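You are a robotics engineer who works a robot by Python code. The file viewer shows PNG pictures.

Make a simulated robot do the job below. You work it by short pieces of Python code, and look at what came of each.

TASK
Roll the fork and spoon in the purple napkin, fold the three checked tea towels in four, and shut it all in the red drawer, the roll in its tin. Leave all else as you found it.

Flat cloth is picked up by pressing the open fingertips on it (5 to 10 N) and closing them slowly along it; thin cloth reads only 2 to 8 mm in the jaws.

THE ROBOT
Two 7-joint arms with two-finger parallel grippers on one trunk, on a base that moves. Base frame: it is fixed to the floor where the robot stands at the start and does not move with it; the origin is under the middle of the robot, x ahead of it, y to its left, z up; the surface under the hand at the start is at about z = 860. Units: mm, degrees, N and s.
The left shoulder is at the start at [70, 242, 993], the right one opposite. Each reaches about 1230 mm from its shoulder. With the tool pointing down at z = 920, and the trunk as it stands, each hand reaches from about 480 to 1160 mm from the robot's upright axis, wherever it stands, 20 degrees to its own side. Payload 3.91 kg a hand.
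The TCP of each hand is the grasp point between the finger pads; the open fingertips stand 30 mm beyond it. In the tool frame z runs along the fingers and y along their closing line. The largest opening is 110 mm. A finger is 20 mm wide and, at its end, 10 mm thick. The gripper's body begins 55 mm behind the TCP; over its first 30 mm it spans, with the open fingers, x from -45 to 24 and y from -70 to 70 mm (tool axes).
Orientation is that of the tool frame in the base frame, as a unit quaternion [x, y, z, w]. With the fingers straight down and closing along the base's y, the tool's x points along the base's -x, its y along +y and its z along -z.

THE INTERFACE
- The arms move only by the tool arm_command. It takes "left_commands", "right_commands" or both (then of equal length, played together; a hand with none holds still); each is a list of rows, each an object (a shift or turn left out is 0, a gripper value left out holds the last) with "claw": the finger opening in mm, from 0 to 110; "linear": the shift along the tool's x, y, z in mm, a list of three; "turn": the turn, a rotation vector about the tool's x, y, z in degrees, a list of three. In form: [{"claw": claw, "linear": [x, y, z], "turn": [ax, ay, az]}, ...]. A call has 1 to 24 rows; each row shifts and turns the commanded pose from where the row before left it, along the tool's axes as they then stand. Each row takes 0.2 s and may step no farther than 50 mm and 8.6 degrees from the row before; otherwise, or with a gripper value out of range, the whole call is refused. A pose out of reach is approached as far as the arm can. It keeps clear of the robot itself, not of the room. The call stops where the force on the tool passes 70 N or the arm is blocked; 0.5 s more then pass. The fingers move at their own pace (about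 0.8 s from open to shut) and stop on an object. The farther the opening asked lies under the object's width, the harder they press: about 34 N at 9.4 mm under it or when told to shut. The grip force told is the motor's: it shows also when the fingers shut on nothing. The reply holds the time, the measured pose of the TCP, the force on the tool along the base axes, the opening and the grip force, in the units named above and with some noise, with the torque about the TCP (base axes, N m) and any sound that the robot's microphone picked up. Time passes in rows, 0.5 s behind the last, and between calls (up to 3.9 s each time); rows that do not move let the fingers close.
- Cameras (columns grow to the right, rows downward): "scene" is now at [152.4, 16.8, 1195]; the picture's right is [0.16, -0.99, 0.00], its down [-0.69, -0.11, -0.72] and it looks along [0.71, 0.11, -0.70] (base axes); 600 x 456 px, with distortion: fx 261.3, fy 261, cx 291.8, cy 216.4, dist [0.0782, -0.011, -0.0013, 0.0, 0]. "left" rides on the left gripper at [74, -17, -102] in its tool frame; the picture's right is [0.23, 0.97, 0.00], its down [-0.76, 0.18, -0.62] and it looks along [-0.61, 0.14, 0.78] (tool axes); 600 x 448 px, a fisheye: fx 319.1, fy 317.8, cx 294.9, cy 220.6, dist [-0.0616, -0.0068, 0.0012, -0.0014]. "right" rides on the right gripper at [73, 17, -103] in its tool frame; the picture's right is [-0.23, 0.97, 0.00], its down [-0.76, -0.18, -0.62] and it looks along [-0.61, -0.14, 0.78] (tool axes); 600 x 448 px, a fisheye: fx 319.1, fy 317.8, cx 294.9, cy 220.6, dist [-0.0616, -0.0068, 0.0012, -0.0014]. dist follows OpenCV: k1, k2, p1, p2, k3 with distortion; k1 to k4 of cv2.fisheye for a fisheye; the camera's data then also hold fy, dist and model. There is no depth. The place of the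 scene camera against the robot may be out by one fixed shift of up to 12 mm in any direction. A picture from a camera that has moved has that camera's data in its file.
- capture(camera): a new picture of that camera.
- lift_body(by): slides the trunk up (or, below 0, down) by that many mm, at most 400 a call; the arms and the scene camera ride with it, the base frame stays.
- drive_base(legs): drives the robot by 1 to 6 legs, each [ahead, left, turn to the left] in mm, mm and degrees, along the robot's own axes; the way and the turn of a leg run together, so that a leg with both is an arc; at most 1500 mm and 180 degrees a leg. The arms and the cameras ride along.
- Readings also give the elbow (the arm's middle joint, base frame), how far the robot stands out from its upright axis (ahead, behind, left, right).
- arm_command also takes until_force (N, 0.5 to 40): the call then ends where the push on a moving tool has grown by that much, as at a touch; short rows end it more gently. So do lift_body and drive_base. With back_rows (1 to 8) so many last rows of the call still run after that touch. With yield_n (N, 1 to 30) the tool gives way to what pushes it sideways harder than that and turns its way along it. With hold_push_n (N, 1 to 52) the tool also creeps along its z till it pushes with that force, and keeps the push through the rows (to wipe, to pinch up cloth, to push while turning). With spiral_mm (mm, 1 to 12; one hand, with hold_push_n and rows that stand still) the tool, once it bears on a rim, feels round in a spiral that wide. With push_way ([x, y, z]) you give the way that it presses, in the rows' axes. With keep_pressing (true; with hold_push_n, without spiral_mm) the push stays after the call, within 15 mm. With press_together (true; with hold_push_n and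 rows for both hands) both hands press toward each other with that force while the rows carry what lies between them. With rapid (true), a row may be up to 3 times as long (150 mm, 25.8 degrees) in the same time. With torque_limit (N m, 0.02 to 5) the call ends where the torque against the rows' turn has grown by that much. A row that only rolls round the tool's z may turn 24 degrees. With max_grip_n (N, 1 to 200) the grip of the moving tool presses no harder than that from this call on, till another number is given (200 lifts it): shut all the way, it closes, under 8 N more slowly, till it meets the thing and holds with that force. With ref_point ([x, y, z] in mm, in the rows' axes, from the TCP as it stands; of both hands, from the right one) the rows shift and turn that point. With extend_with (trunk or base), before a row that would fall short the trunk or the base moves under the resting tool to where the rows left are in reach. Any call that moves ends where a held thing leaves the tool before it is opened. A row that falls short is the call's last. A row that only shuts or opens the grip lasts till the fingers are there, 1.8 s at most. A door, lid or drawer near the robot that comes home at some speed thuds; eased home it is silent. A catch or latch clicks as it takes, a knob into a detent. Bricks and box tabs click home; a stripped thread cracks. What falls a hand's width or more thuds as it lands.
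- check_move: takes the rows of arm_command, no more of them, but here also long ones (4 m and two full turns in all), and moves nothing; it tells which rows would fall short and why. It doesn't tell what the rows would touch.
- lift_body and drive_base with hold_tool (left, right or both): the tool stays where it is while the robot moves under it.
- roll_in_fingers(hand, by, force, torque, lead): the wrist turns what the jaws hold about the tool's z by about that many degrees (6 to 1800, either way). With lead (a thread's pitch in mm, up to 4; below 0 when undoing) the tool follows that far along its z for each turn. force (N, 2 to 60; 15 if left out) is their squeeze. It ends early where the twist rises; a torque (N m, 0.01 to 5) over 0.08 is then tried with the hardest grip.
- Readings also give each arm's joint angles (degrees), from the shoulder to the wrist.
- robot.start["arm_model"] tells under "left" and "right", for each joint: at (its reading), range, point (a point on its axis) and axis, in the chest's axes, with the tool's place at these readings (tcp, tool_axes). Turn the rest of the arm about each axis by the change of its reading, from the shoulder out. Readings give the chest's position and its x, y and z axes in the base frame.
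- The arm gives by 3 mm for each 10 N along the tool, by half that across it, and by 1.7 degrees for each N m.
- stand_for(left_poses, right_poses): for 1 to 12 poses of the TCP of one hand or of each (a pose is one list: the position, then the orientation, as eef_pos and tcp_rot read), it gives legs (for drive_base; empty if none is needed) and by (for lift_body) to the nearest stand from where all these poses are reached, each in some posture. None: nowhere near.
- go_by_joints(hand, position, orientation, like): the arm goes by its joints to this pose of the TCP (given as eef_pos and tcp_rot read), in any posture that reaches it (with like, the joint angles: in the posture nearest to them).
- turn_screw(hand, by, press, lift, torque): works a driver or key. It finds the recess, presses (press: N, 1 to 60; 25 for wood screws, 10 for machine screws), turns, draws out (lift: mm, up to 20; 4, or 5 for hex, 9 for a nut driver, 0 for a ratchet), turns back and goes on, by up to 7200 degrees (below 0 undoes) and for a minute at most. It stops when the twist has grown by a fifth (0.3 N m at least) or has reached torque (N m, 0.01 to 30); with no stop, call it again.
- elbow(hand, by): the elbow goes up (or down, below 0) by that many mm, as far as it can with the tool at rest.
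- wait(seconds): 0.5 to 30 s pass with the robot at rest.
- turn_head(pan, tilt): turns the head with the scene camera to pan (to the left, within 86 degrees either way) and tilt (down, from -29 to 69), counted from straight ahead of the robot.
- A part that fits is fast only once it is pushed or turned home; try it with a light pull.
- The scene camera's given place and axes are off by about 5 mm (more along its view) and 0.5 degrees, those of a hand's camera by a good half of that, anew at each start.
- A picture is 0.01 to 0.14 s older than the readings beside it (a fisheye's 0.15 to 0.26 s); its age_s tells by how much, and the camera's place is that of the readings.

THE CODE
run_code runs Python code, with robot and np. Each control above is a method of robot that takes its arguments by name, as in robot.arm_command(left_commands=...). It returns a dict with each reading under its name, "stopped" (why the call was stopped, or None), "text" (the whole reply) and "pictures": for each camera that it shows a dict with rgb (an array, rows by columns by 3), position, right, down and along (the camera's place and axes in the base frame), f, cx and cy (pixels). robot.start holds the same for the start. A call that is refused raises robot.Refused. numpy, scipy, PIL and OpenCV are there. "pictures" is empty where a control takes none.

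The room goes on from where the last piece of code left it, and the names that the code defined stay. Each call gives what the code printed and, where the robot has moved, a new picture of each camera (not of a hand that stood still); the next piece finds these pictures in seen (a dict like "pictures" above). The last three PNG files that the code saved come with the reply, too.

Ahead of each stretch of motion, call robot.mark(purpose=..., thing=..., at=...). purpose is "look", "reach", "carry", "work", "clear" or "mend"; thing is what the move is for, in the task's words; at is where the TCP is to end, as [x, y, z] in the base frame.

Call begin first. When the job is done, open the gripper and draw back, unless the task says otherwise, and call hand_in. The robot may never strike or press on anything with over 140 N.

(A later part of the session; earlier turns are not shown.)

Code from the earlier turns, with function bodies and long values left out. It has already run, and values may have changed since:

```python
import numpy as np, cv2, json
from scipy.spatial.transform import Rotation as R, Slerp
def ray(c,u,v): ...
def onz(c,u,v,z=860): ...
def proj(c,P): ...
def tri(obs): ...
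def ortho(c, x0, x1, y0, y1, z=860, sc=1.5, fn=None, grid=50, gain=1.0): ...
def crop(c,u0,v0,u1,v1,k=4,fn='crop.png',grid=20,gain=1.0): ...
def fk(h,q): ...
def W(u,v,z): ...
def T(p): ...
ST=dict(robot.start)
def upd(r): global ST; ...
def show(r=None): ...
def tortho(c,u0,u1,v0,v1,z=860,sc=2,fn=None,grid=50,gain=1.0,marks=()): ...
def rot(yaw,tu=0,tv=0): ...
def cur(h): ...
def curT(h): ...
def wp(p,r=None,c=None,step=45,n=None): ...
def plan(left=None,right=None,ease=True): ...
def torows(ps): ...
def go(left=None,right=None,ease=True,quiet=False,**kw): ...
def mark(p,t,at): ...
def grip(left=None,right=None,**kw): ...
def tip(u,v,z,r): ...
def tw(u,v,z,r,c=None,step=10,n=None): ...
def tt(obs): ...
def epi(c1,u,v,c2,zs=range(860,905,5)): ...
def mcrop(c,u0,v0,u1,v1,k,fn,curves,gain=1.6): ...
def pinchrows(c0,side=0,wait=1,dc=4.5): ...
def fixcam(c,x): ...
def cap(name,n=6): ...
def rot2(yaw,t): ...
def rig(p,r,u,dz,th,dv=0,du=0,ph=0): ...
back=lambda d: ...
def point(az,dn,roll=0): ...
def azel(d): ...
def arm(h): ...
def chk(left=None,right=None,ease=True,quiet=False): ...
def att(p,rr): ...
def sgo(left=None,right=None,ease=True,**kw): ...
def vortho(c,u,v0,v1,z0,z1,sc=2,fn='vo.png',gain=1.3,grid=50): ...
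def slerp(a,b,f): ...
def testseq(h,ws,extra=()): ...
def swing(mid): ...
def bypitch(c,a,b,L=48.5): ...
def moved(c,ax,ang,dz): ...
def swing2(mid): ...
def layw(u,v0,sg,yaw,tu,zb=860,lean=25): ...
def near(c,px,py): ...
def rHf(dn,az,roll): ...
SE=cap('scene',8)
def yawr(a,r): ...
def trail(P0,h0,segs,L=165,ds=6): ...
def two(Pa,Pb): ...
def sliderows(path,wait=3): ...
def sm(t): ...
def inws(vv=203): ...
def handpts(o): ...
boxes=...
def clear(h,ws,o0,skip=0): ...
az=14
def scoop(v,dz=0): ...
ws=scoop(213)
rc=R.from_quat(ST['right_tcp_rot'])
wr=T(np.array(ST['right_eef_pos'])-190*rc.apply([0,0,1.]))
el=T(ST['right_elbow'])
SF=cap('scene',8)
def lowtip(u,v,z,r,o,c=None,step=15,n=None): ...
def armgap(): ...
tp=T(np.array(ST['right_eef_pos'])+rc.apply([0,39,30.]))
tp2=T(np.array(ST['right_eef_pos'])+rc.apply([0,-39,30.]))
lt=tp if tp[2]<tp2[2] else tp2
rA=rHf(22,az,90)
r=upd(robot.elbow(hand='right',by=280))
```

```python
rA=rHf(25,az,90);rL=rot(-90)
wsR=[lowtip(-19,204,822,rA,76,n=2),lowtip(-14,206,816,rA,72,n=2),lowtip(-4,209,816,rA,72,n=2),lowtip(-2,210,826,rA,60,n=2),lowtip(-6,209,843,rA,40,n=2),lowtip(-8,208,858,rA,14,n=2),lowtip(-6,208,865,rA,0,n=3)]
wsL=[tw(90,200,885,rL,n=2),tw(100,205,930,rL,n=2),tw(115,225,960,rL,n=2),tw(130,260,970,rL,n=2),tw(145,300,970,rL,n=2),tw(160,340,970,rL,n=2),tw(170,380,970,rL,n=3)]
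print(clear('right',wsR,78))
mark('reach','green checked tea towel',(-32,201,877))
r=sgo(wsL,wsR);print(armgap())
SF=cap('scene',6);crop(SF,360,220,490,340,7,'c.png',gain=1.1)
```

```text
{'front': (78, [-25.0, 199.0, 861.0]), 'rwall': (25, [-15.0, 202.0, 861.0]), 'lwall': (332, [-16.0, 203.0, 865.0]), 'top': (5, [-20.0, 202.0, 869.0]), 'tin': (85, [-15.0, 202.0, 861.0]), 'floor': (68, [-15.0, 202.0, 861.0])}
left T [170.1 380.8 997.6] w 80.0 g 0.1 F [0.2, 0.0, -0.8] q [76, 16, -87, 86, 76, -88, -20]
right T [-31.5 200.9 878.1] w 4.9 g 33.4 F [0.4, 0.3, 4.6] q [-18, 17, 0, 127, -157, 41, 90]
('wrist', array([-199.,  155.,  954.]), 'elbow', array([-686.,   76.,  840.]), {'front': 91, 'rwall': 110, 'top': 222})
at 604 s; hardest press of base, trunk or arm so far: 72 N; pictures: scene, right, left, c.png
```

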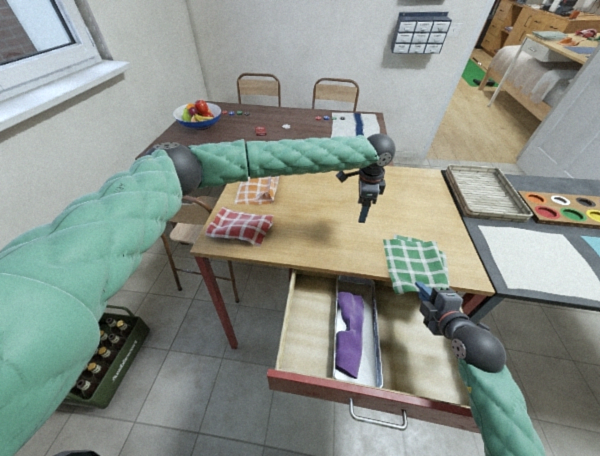

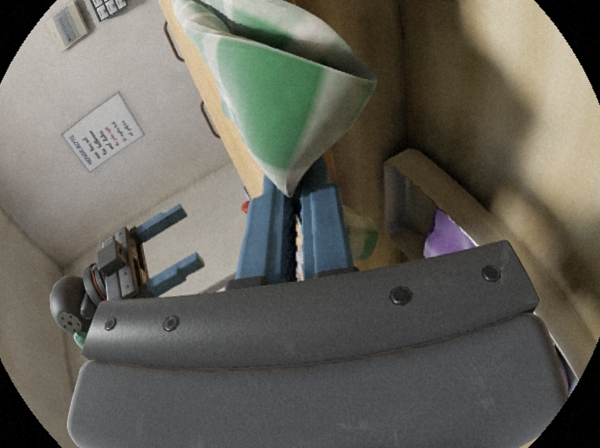

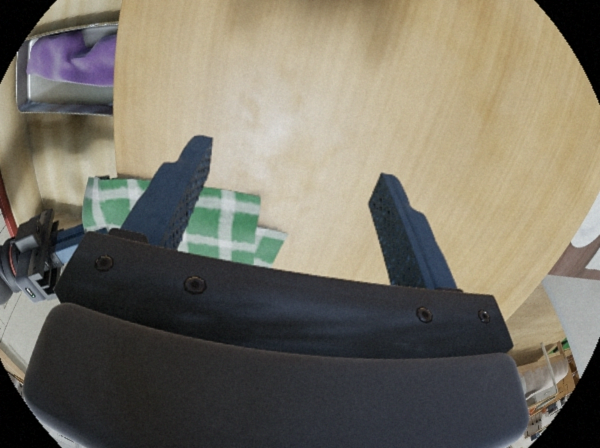

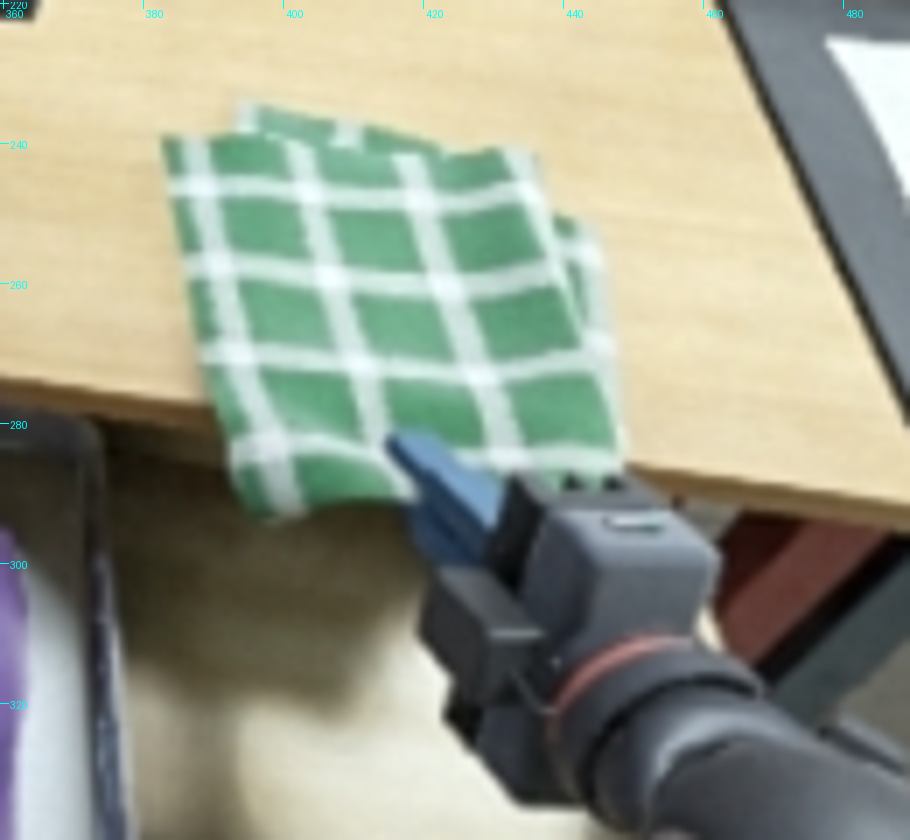

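```python
boxes['tin']=((-263,49),(303,431),(730,777))
def inws(vv,uend=-203,zend=777):
    return [tw(-25,vv,871,rHf(28,az,90),step=14),tw(-62,vv,872,rHf(37,az,90),step=24),tw(-112,vv-2,850,rHf(54,az,90),step=26),tw(-160,vv-3,(850+zend)/2-4,rHf(73,az,90),step=26),tw(uend,vv-3,zend,rHf(89,az,90),step=20)]
ws=inws(208)
print(clear('right',ws,4));chk(None,ws)
rows,ps=plan(None,ws,True);print(len(rows['right']));print(robot.check_move(right_commands=rows['right']))
```

```text
{'front': (15, [-204.0, 198.0, 806.0]), 'rwall': (36, [-204.0, 198.0, 806.0]), 'lwall': (335, [-51.0, 201.0, 885.0]), 'top': (17, [-41.0, 201.0, 881.0]), 'tin': (88, [-204.0, 198.0, 806.0]), 'floor': (36, [-204.0, 198.0, 806.0])}
15 rows; every row is in reach
15
{'stopped': None, 'text': 'every row is in reach', 'every row is in reach': '', 'pictures': {}}
at 604 s; hardest press of base, trunk or arm so far: 72 N; pictures: scene
```

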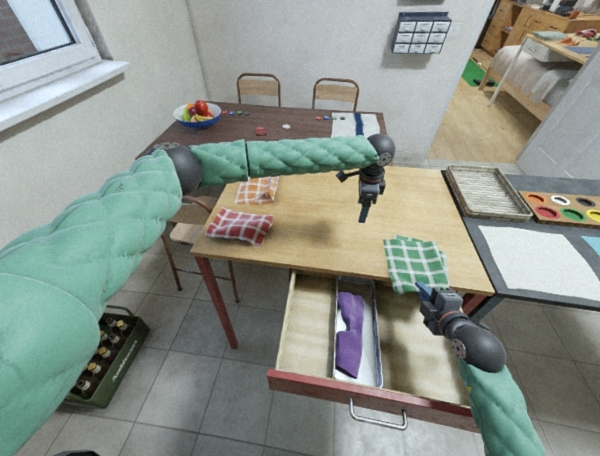

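```python
mark('carry','green checked tea towel',(-204,198,806))
r=sgo(right=ws);print(armgap())
SF=cap('scene',6);crop(SF,350,240,520,420,5,'c.png',gain=1.1)
RH=cap('right',4);LH=cap('left',4)
```

```text
left T [170.  380.5 998.4] w 80.0 g 0.0 F [0.2, -0.3, -0.9] q [76, 16, -87, 86, 76, -88, -20]
right T [-204.7  197.6  806.2] w 4.6 g 34.4 F [0.1, 0.5, -0.1] q [-17, 31, -7, 131, -139, 99, 118]
('wrist', array([-206.,  151.,  990.]), 'elbow', array([-662.,  -42.,  888.]), {'front': 129, 'rwall': 139, 'top': 246})
at 608 s; hardest press of base, trunk or arm so far: 72 N; pictures: scene, right, c.png
```

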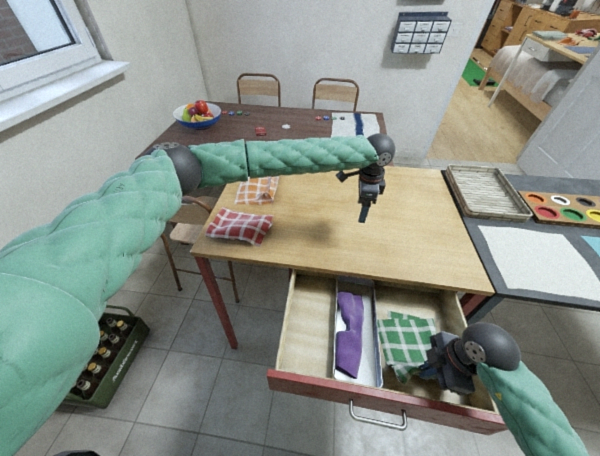

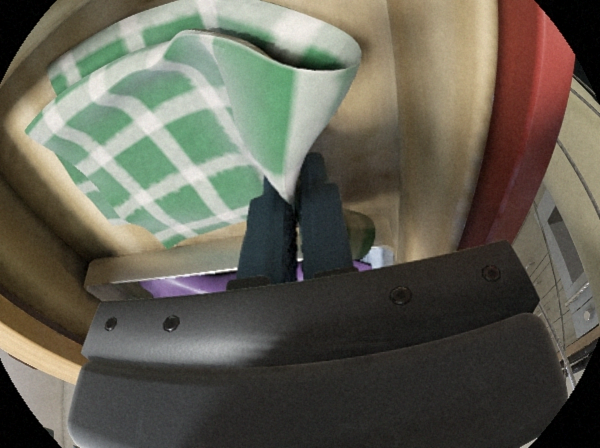

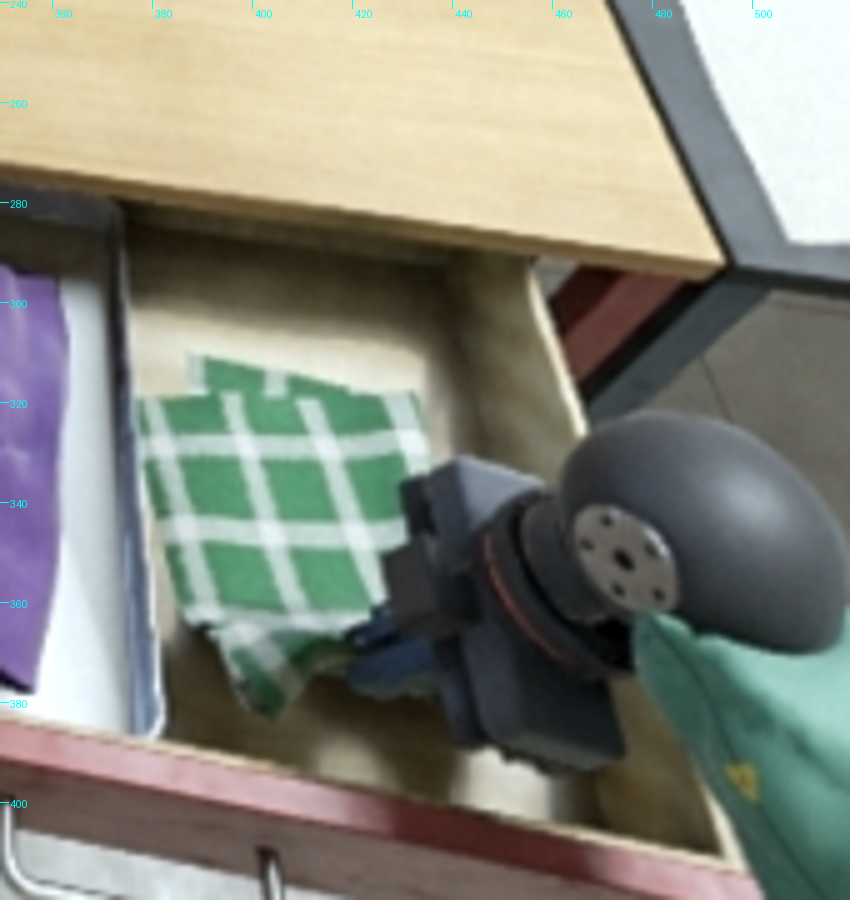

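```python
rB=rHf(89,az,90)
ws=[tw(-208,205,774,rB,n=2),tw(-222,205,774,rB,c=26,n=3),tw(-224,205,800,rB,c=26,n=2),tw(-170,190,880,rHf(55,az,90),c=50,step=30)]
print(clear('right',ws,4))
mark('clear','green checked tea towel',(-187,183,904))
r=sgo(right=ws);print(armgap())
SF=cap('scene',6);crop(SF,350,240,520,420,5,'c.png',gain=1.1)
RH=cap('right',4);tortho(SF,-300,60,60,340,z=745,sc=2.5,fn='o.png')
```

```text
{'front': (9, [-225.0, 198.0, 829.0]), 'rwall': (33, [-209.0, 198.0, 803.0]), 'lwall': (339, [-207.0, 198.0, 805.0]), 'top': (139, [-207.0, 198.0, 805.0]), 'tin': (88, [-207.0, 198.0, 805.0]), 'floor': (33, [-209.0, 198.0, 803.0])}
left T [170.1 380.4 997.8] w 80.0 g 0.1 F [0.1, 0.0, -0.7] q [76, 16, -87, 86, 76, -88, -20]
right T [-186.   182.5  903.4] w 48.3 g 0.0 F [0.0, 0.2, -0.3] q [-27, 34, 1, 143, -151, 71, 113]
('wrist', array([-291.,  136., 1055.]), 'elbow', array([-734.,  -71.,  930.]), {'front': 207, 'rwall': 217, 'top': 352})
at 611 s; hardest press of base, trunk or arm so far: 72 N; pictures: scene, right, c.png, o.png
```

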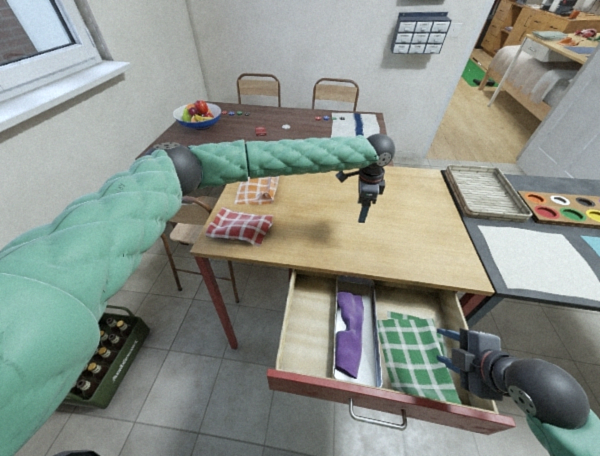

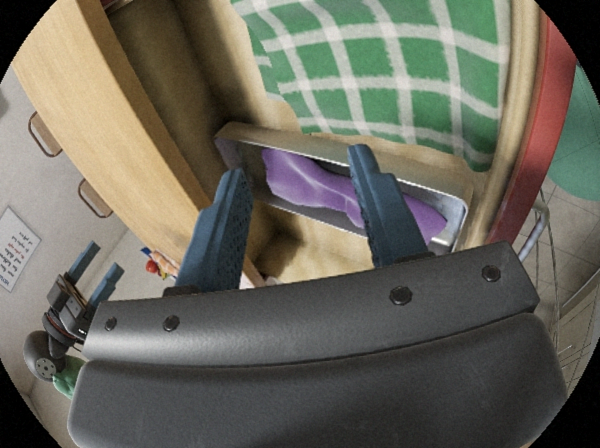

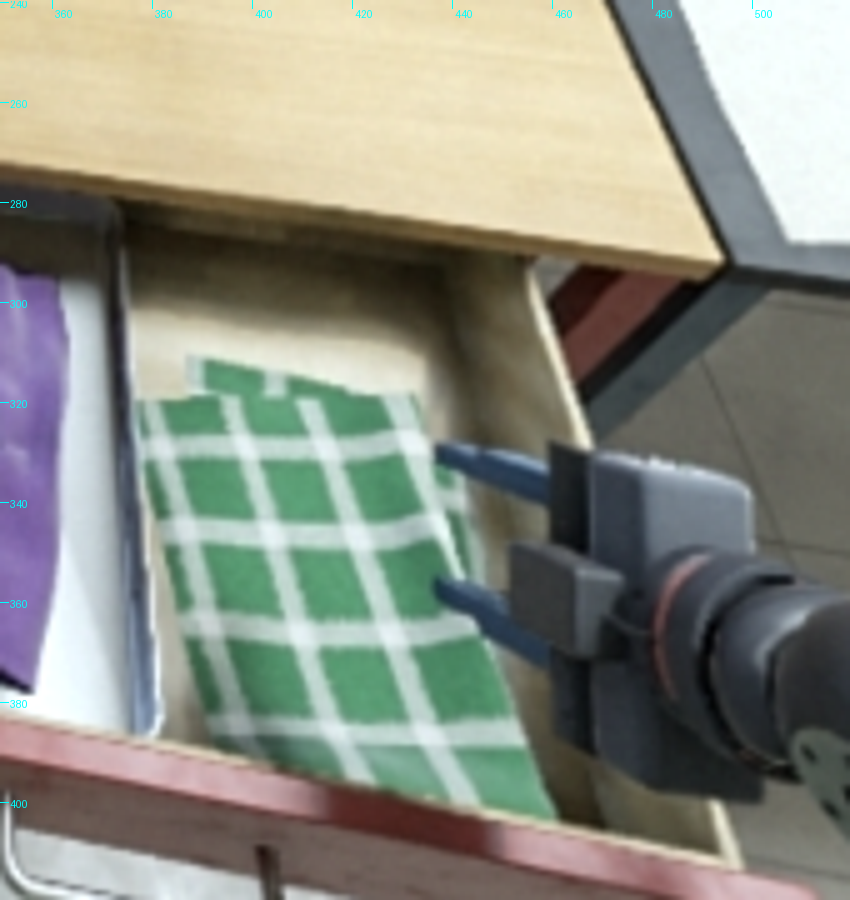

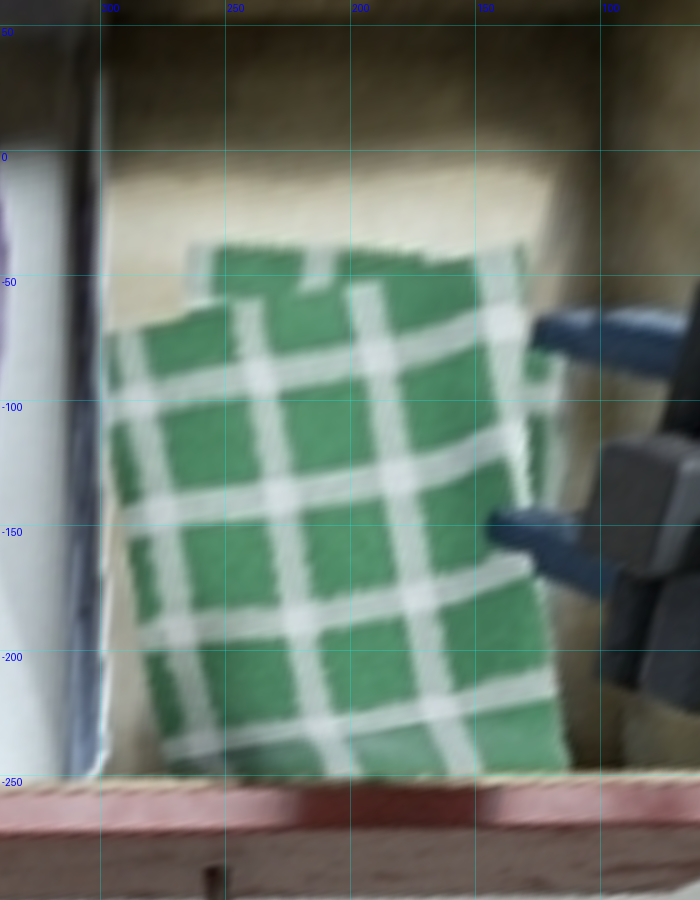

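```python
mark('reach','red checked tea towel',(125,660,965))
r=sgo([tw(125,660,935,rot(-20),c=76,step=40)])
LH=cap('left',8);SF=cap('scene',8)
crop(SF,195,165,300,255,10,'c.png',gain=1.2)
tortho(LH,10,290,610,940,z=868,sc=3,fn='b.png',gain=1.4)
crop(LH,300,0,600,260,4,'a.png',gain=1.5)
```

```text
left T [125.5 660.2 964.5] w 77.0 g 0.0 F [0.1, 0.2, -0.7] q [69, 44, -82, 103, 74, -86, 38]
right T [-186.6  183.8  903.9] w 48.3 g 0.1 F [0.0, 0.0, 0.4] q [-27, 34, 1, 143, -150, 71, 113]
at 614 s; hardest press of base, trunk or arm so far: 72 N; pictures: scene, left, c.png, b.png, a.png
```

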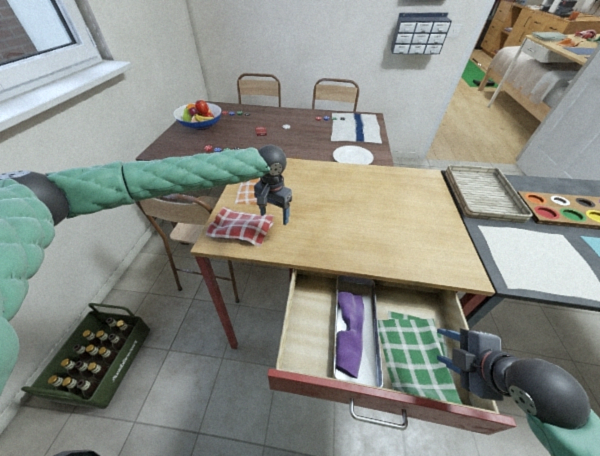

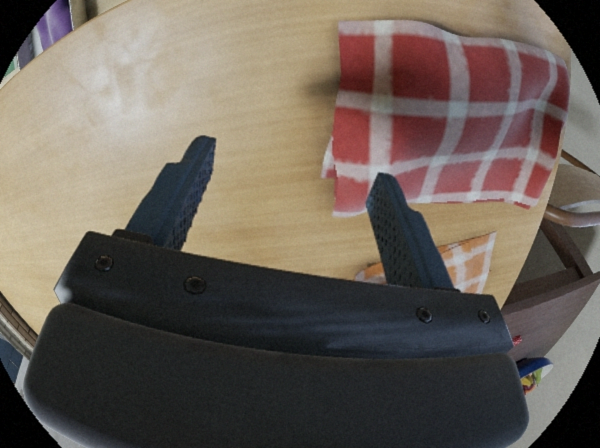

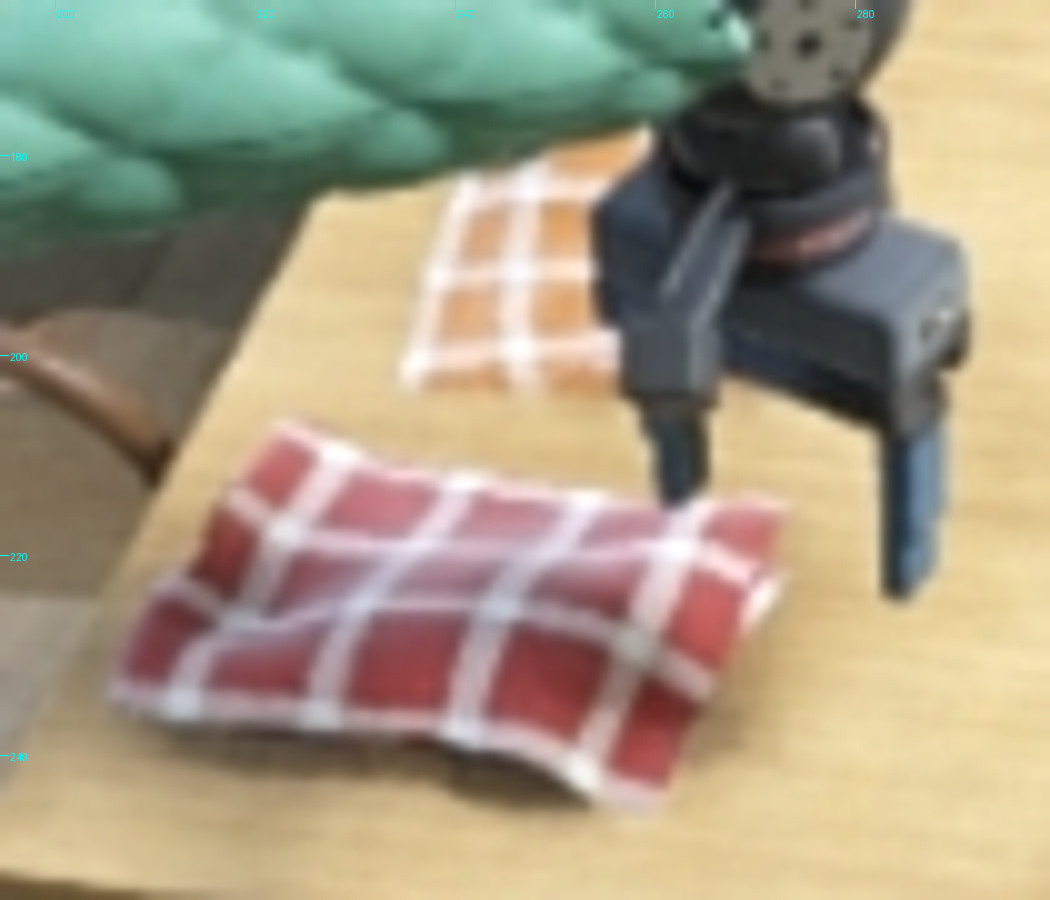

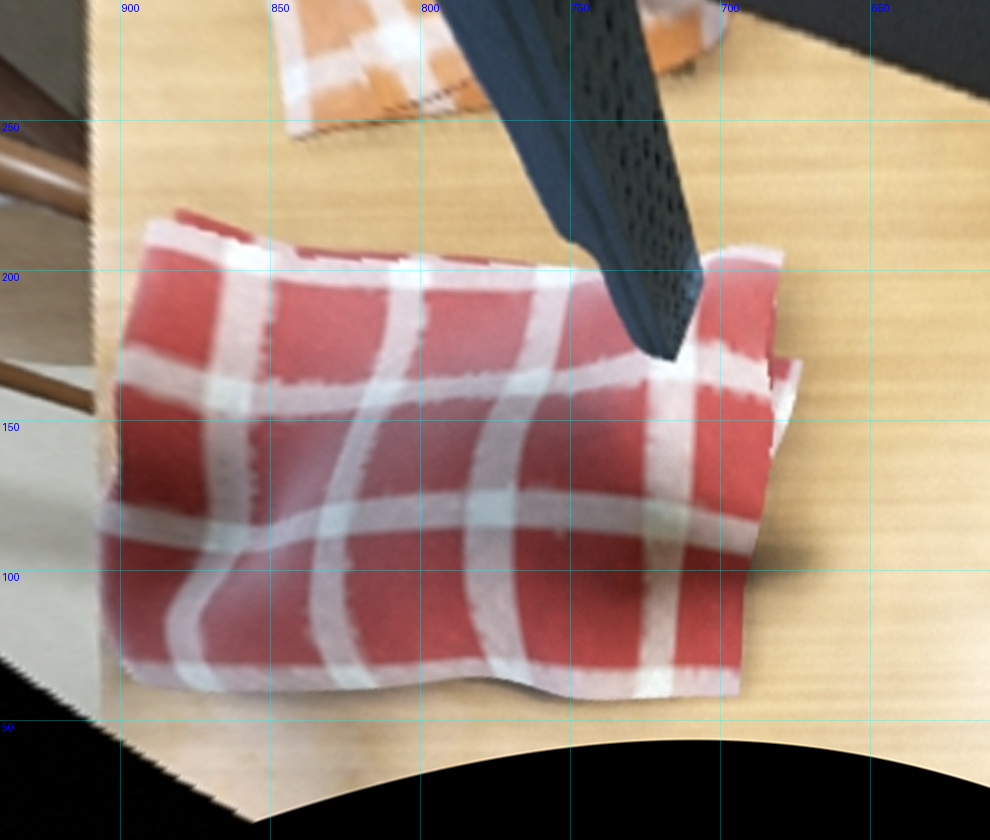

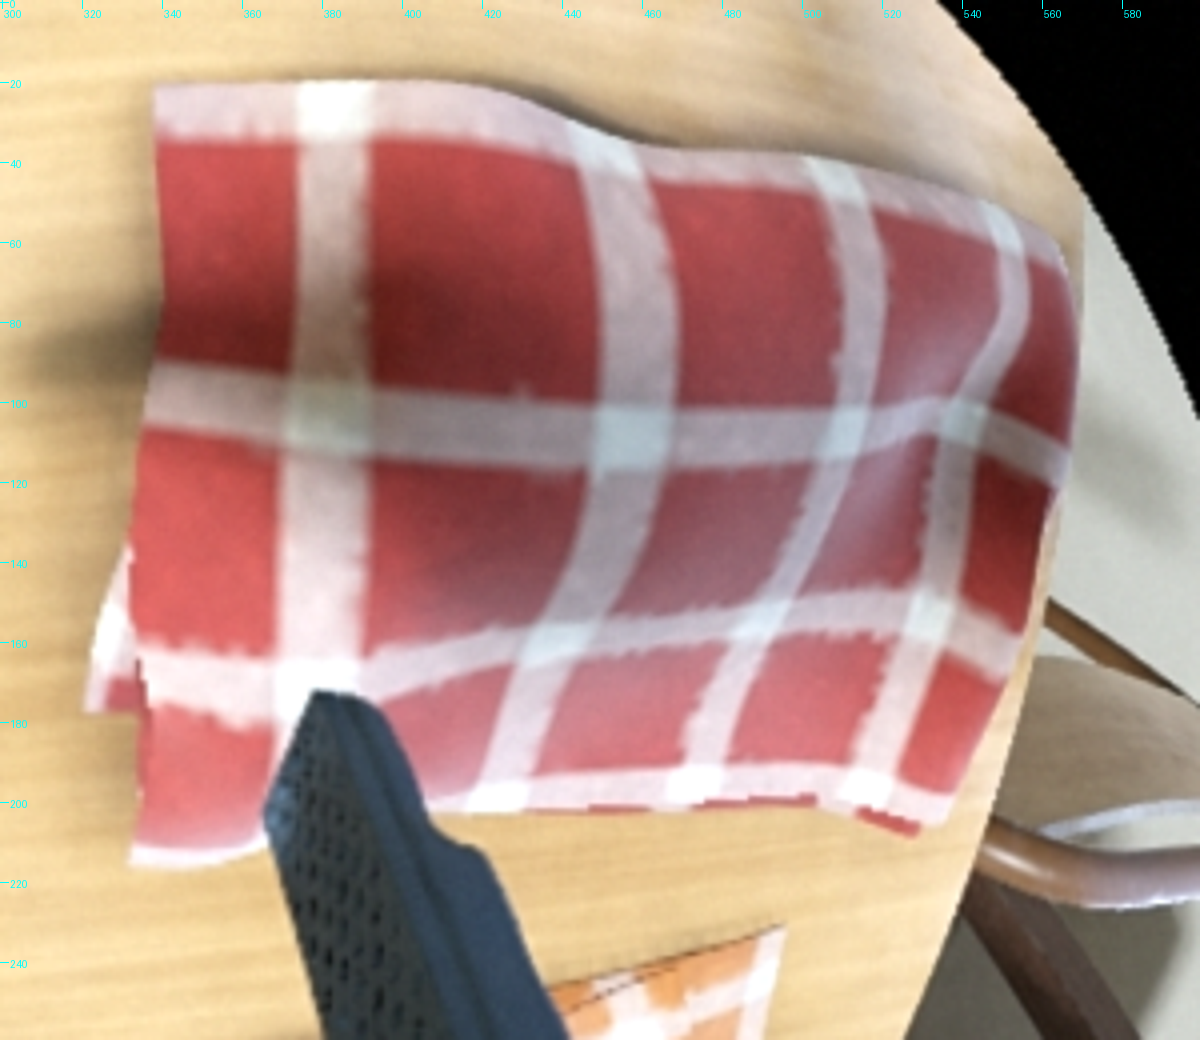

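```python
mark('reach','red checked tea towel',(176,760,897))
wsL=[tw(172,750,920,rot(-14),c=76,step=35),tw(176,760,868,rot(-12),c=76,step=12)]
wsR=[lowtip(-120,186,850,rHf(35,az,90),66,step=30),lowtip(-85,190,832,rA,72,step=20)]
print(clear('right',wsR,48))
r=sgo(wsL,wsR);print(armgap())
if not r['stopped']:
    mark('carry','red checked tea towel',(85,246,894))
    path=[(176-4*sm(t),760-330*sm(t),-12) for t in np.linspace(0,1,20)]
    r=upd(robot.arm_command(left_commands=sliderows(path),hold_push_n=5));show(r)
RH=cap('right',8);SF=cap('scene',8);LH=cap('left',6)
p=proj(RH,W(130,400,875)[None])[0];print(p)
crop(RH,int(p[0])-70,int(p[1])-80,int(p[0])+70,int(p[1])+80,7,'a.png',gain=1.4)
crop(SF,275,185,380,275,10,'c.png',gain=1.2)
```

```text
{'front': (41, [-96.0, 183.0, 877.0]), 'rwall': (41, [-96.0, 183.0, 877.0]), 'lwall': (352, [-96.0, 183.0, 877.0]), 'top': (65, [-96.0, 183.0, 877.0]), 'tin': (110, [-96.0, 183.0, 877.0]), 'floor': (84, [-96.0, 183.0, 877.0])}
left T [175.9 760.6 898. ] w 77.0 g 0.1 F [-0.1, 0.3, -0.5] q [66, 47, -82, 92, 73, -81, 34]
right T [-95.9 182.5 877.2] w 70.9 g 0.1 F [0.2, 0.3, 0.4] q [-26, 19, 3, 132, -155, 38, 89]
('wrist', array([-264.,  137.,  954.]), 'elbow', array([-755.,   55.,  870.]), {'front': 109, 'rwall': 124, 'top': 282})
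left T [172.1 429.1 894.3] w 77.0 g 0.0 F [-0.1, 2.0, 4.6] q [65, 19, -81, 84, 66, -88, 52]
right T [-95.9 181.  876.7] w 70.9 g 0.0 F [0.1, 0.5, 0.2] q [-26, 19, 3, 132, -155, 38, 89]
[256.31549359 205.35220101]
at 623 s; hardest press of base, trunk or arm so far: 72 N; pictures: scene, right, left, a.png, c.png
```

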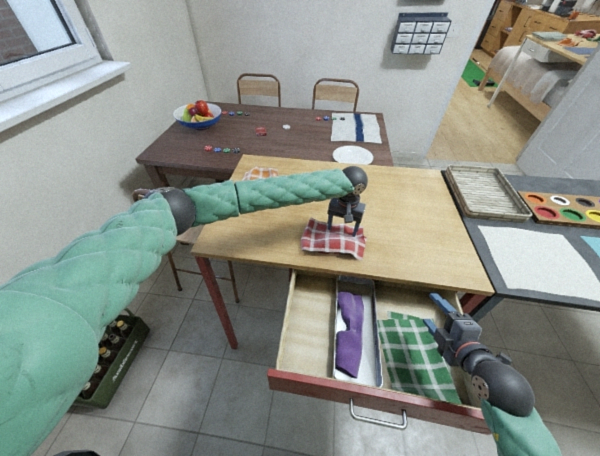

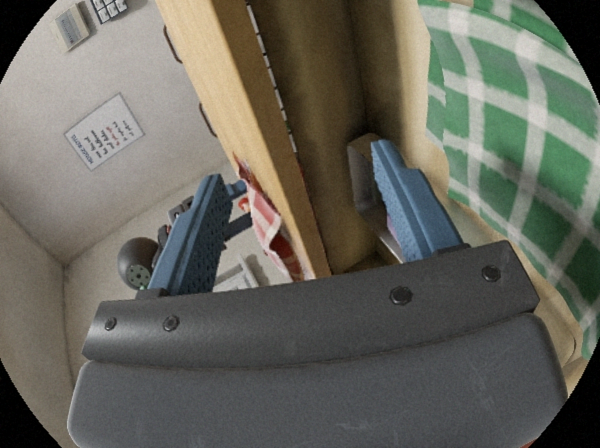

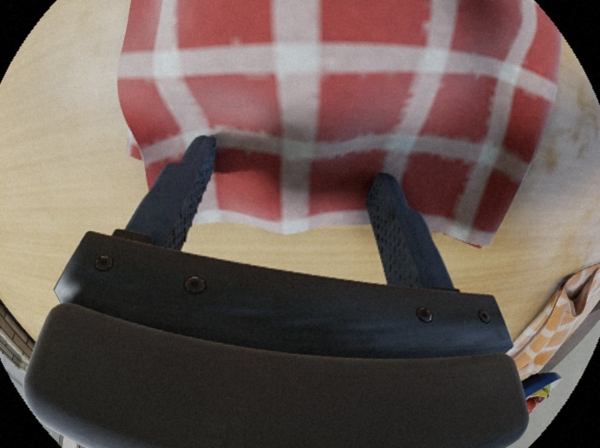

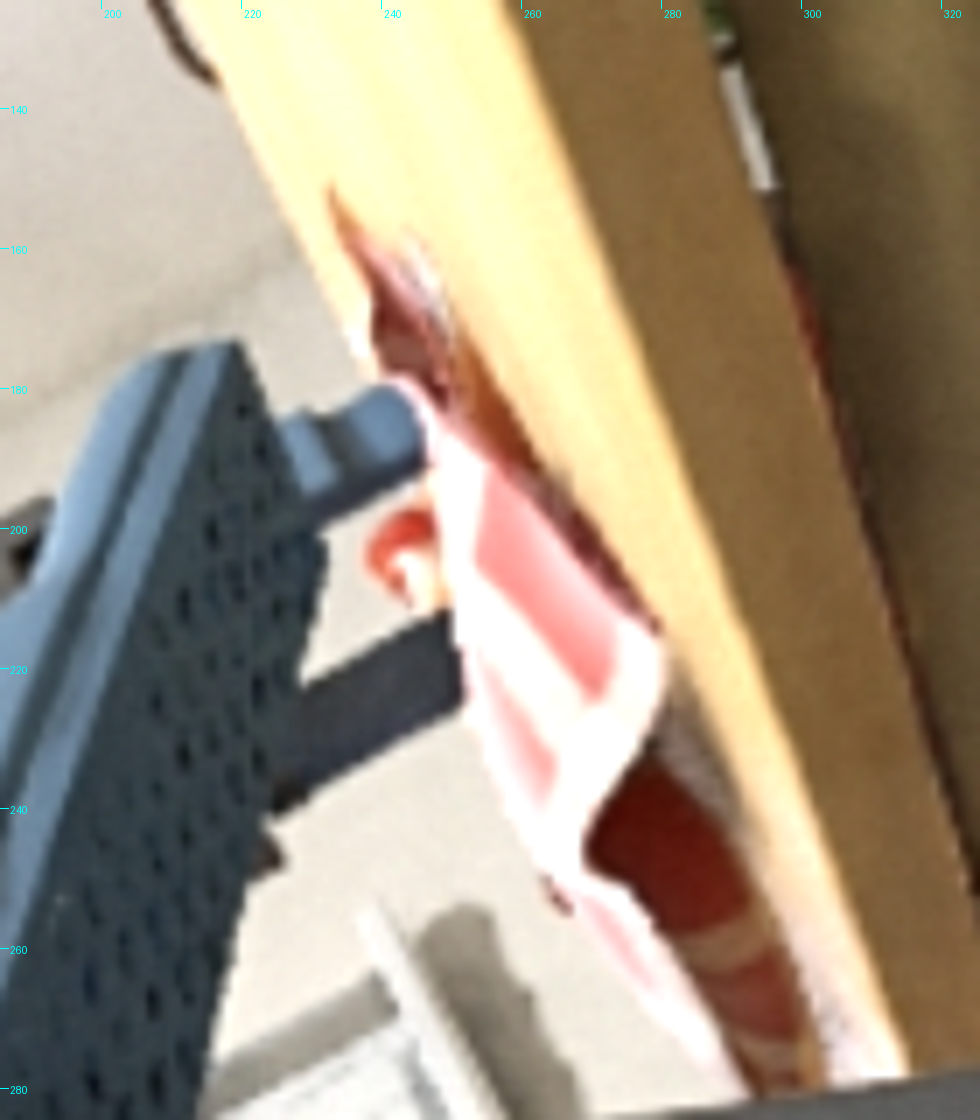

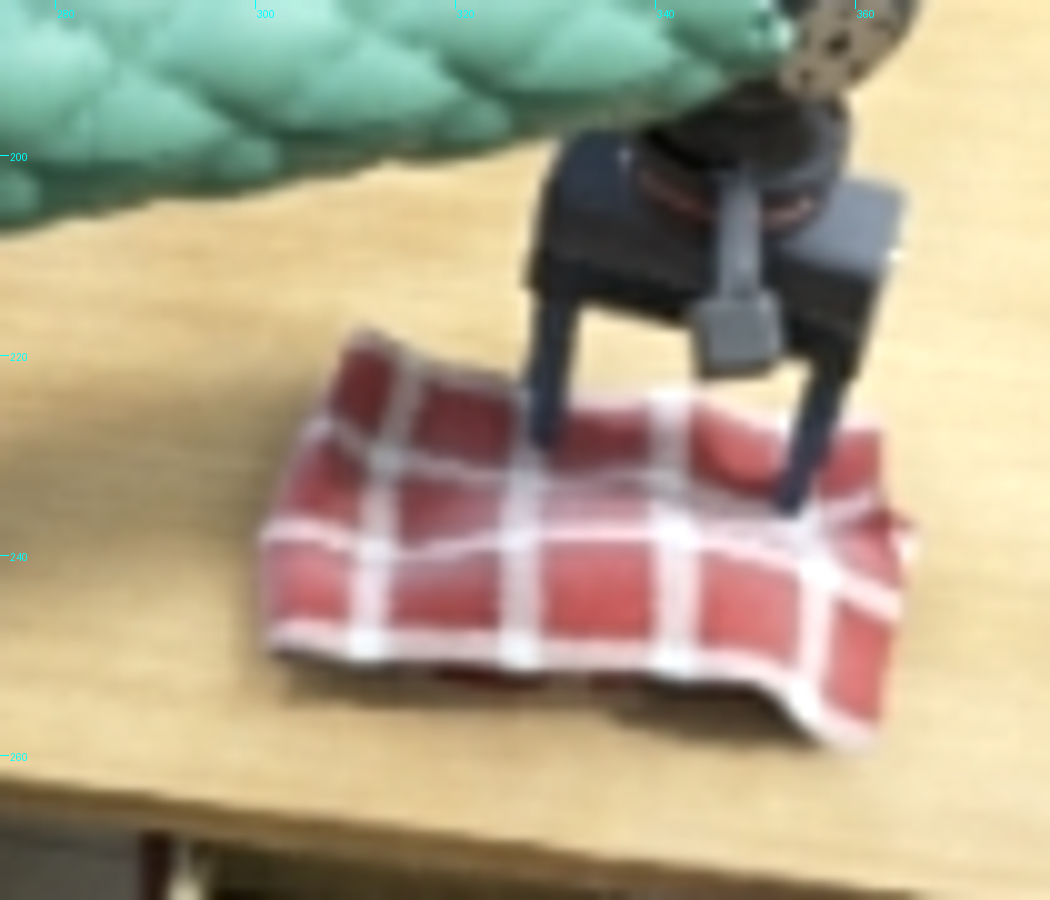

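```python
tortho(SF,20,260,320,600,z=868,sc=3,fn='o.png',gain=1.1)
path=[(172+(84-172)*sm((t-0.35)/0.65),430+(246-430)*sm(t/0.9),-12+90*sm(t/0.85)) for t in np.linspace(0,1,21)]
print(np.abs(np.diff(path,axis=0)).max(0))
rows=sliderows(path,1)
t_=robot.check_move(left_commands=rows)['text'];print(t_[:200])
if 'every row' in t_:
    r=upd(robot.arm_command(left_commands=rows,hold_push_n=5));show(r)
RH=cap('right',8);SF=cap('scene',8);LH=cap('left',6)
crop(SF,360,220,480,330,8,'c.png',gain=1.1)
crop(RH,180,0,440,260,4,'a.png',gain=1.3)
```

```text
[ 8.45152481 12.74622771  6.61306737]
every row is in reach
left T [ 85.2 245.1 894.3] w 76.8 g 0.0 F [2.2, 0.4, 5.4] q [53, 2, -70, 82, 50, -100, 148]
right T [-96.  180.9 876.7] w 70.9 g 0.0 F [0.0, 0.4, 0.6] q [-26, 19, 3, 132, -155, 38, 89]
at 627 s; hardest press of base, trunk or arm so far: 72 N; pictures: scene, left, o.png, c.png, a.png
```

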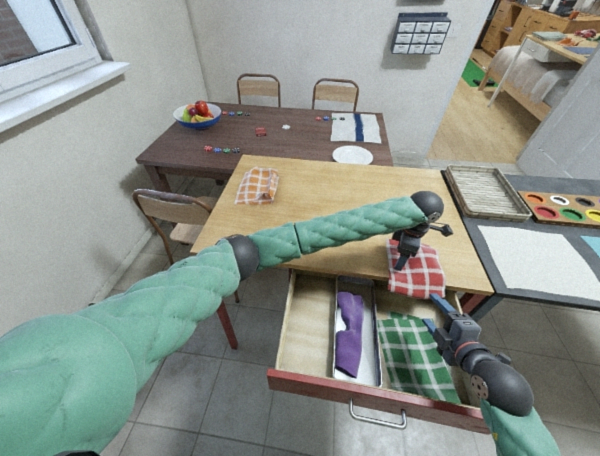

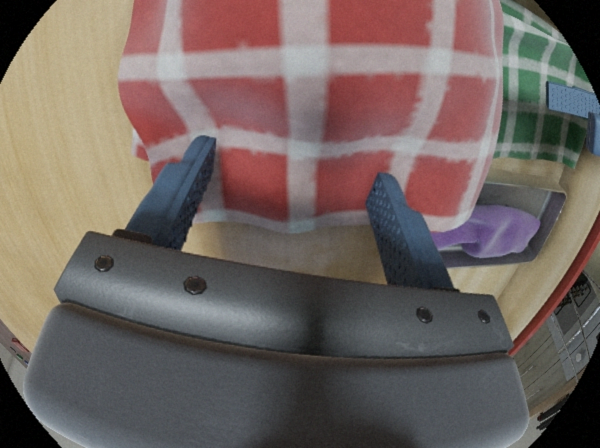

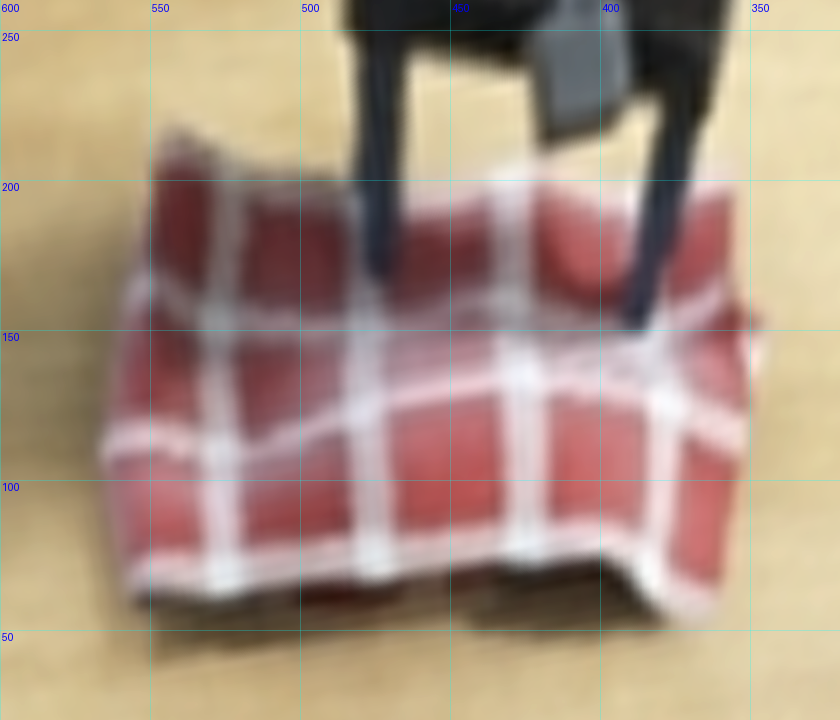

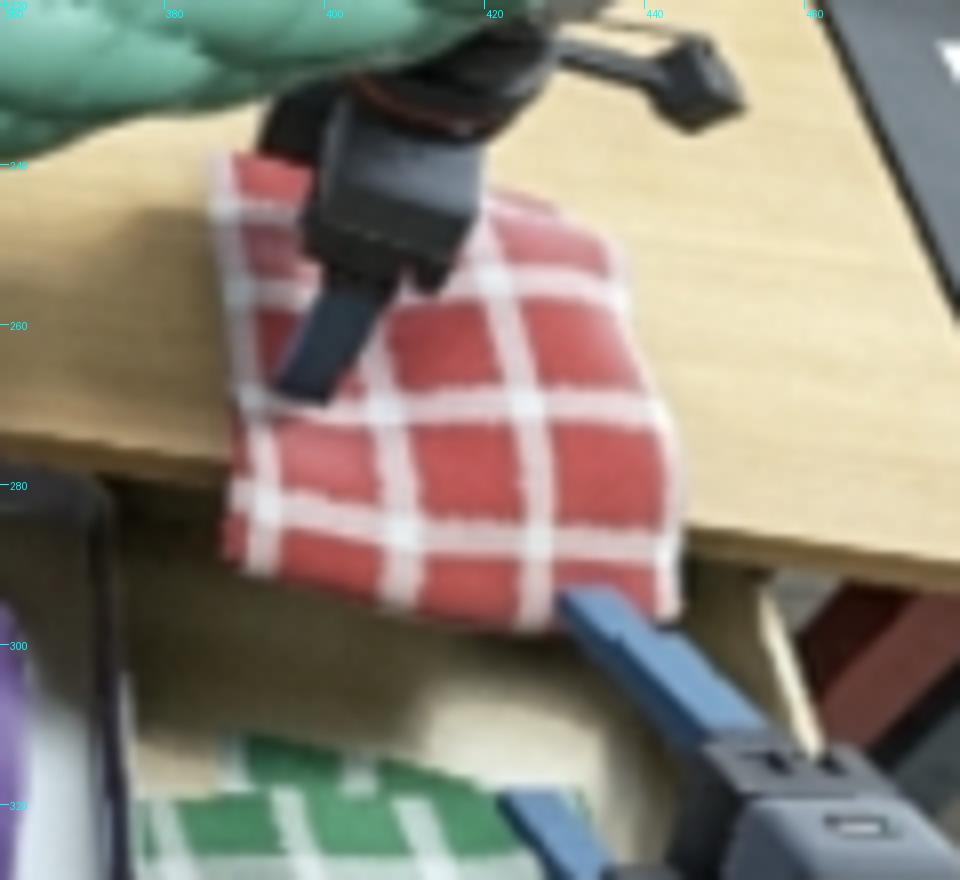

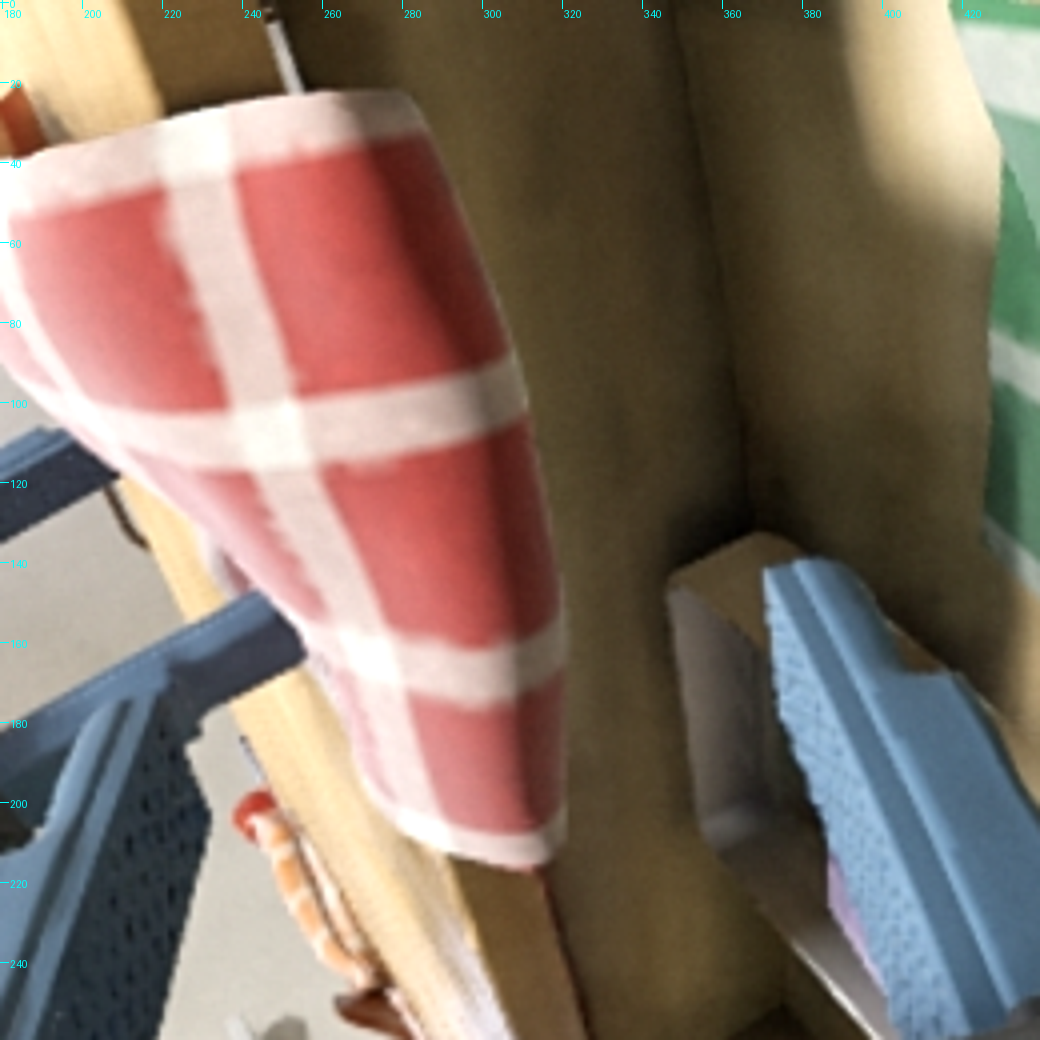

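```python
for a,b in [((309,96),(426.5,298.5)),((320,164),(409.5,295.5)),((318,210),(392,291)),((281,26),(444,296)),((247,108),(426.5,287)),((271,163),(409.5,286))]:
    print(tt([(RH,*a),(SF,*b)]))
print(T(ST['left_elbow']))
```

```text
(array([-29.9, 175.5, 833.3]), array([2.1, 2.1]))
(array([-33.4, 224.1, 838.7]), array([2.8, 2.8]))
(array([-29.6, 272.7, 845.3]), array([0.7, 0.7]))
(array([-16.5, 129.8, 835.8]), array([5.5, 5.5]))
(array([ -8.6, 179.6, 863.3]), array([0.4, 0.4]))
(array([-12.6, 225.6, 861.9]), array([1., 1.]))
[-120.85676421  702.14930218 1030.        ]
at 627 s; hardest press of base, trunk or arm so far: 72 N; pictures: none, as the robot has not moved
```

```python
print('edge',[T(onz(RH,*px,860)).round(1).tolist() for px in((217,20),(292,220))])
def scoop(v): return [lowtip(-40,v-8,822,rA,78,n=3),lowtip(-16,v-2,819,rA,80,n=2),lowtip(-4,v+1,819,rA,78,n=2),lowtip(-2,v+2,827,rA,66,n=2),lowtip(-5,v+1,843,rA,44,n=2),lowtip(-7,v,858,rA,16,n=2),lowtip(-6,v,865,rA,0,n=3)]
wsR=scoop(205)
wsL=[tw(85,245,866,rot(78),n=3),tw(87,247,890,rot(78),n=2),tw(100,262,935,rot(72),n=2),tw(125,310,960,rot(60),n=2),tw(150,370,970,rot(46),n=2),tw(175,430,972,rot(32),n=2),tw(200,490,972,rot(18),n=3)]
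print(clear('right',wsR,71))
mark('reach','red checked tea towel',(-32,198,877))
r=sgo(wsL,wsR);print(armgap(),T(ST['left_elbow']))
SF=cap('scene',6);crop(SF,360,220,490,340,7,'c.png',gain=1.1)
```

```text
edge [[-0.5, 120.1, 860.0], [4.0, 310.4, 860.0]]
{'front': (49, [-84.0, 183.0, 875.0]), 'rwall': (31, [-14.0, 199.0, 867.0]), 'lwall': (335, [-14.0, 200.0, 869.0]), 'top': (4, [-18.0, 199.0, 872.0]), 'tin': (91, [-14.0, 199.0, 867.0]), 'floor': (71, [-14.0, 199.0, 867.0])}
left T [199.4 492.1 998.6] w 77.0 g 0.1 F [0.2, 0.2, -0.6] q [64, 23, -69, 88, 66, -99, 76]
right T [-32.  199.5 878.5] w 5.3 g 33.7 F [1.0, 0.7, 3.9] q [-18, 16, 1, 127, -156, 42, 88]
('wrist', array([-199.,  153.,  956.]), 'elbow', array([-686.,   86.,  837.]), {'front': 92, 'rwall': 110, 'top': 223}) [ -95.57157172  897.53778454 1133.        ]
at 637 s; hardest press of base, trunk or arm so far: 72 N; pictures: scene, right, left, c.png
```

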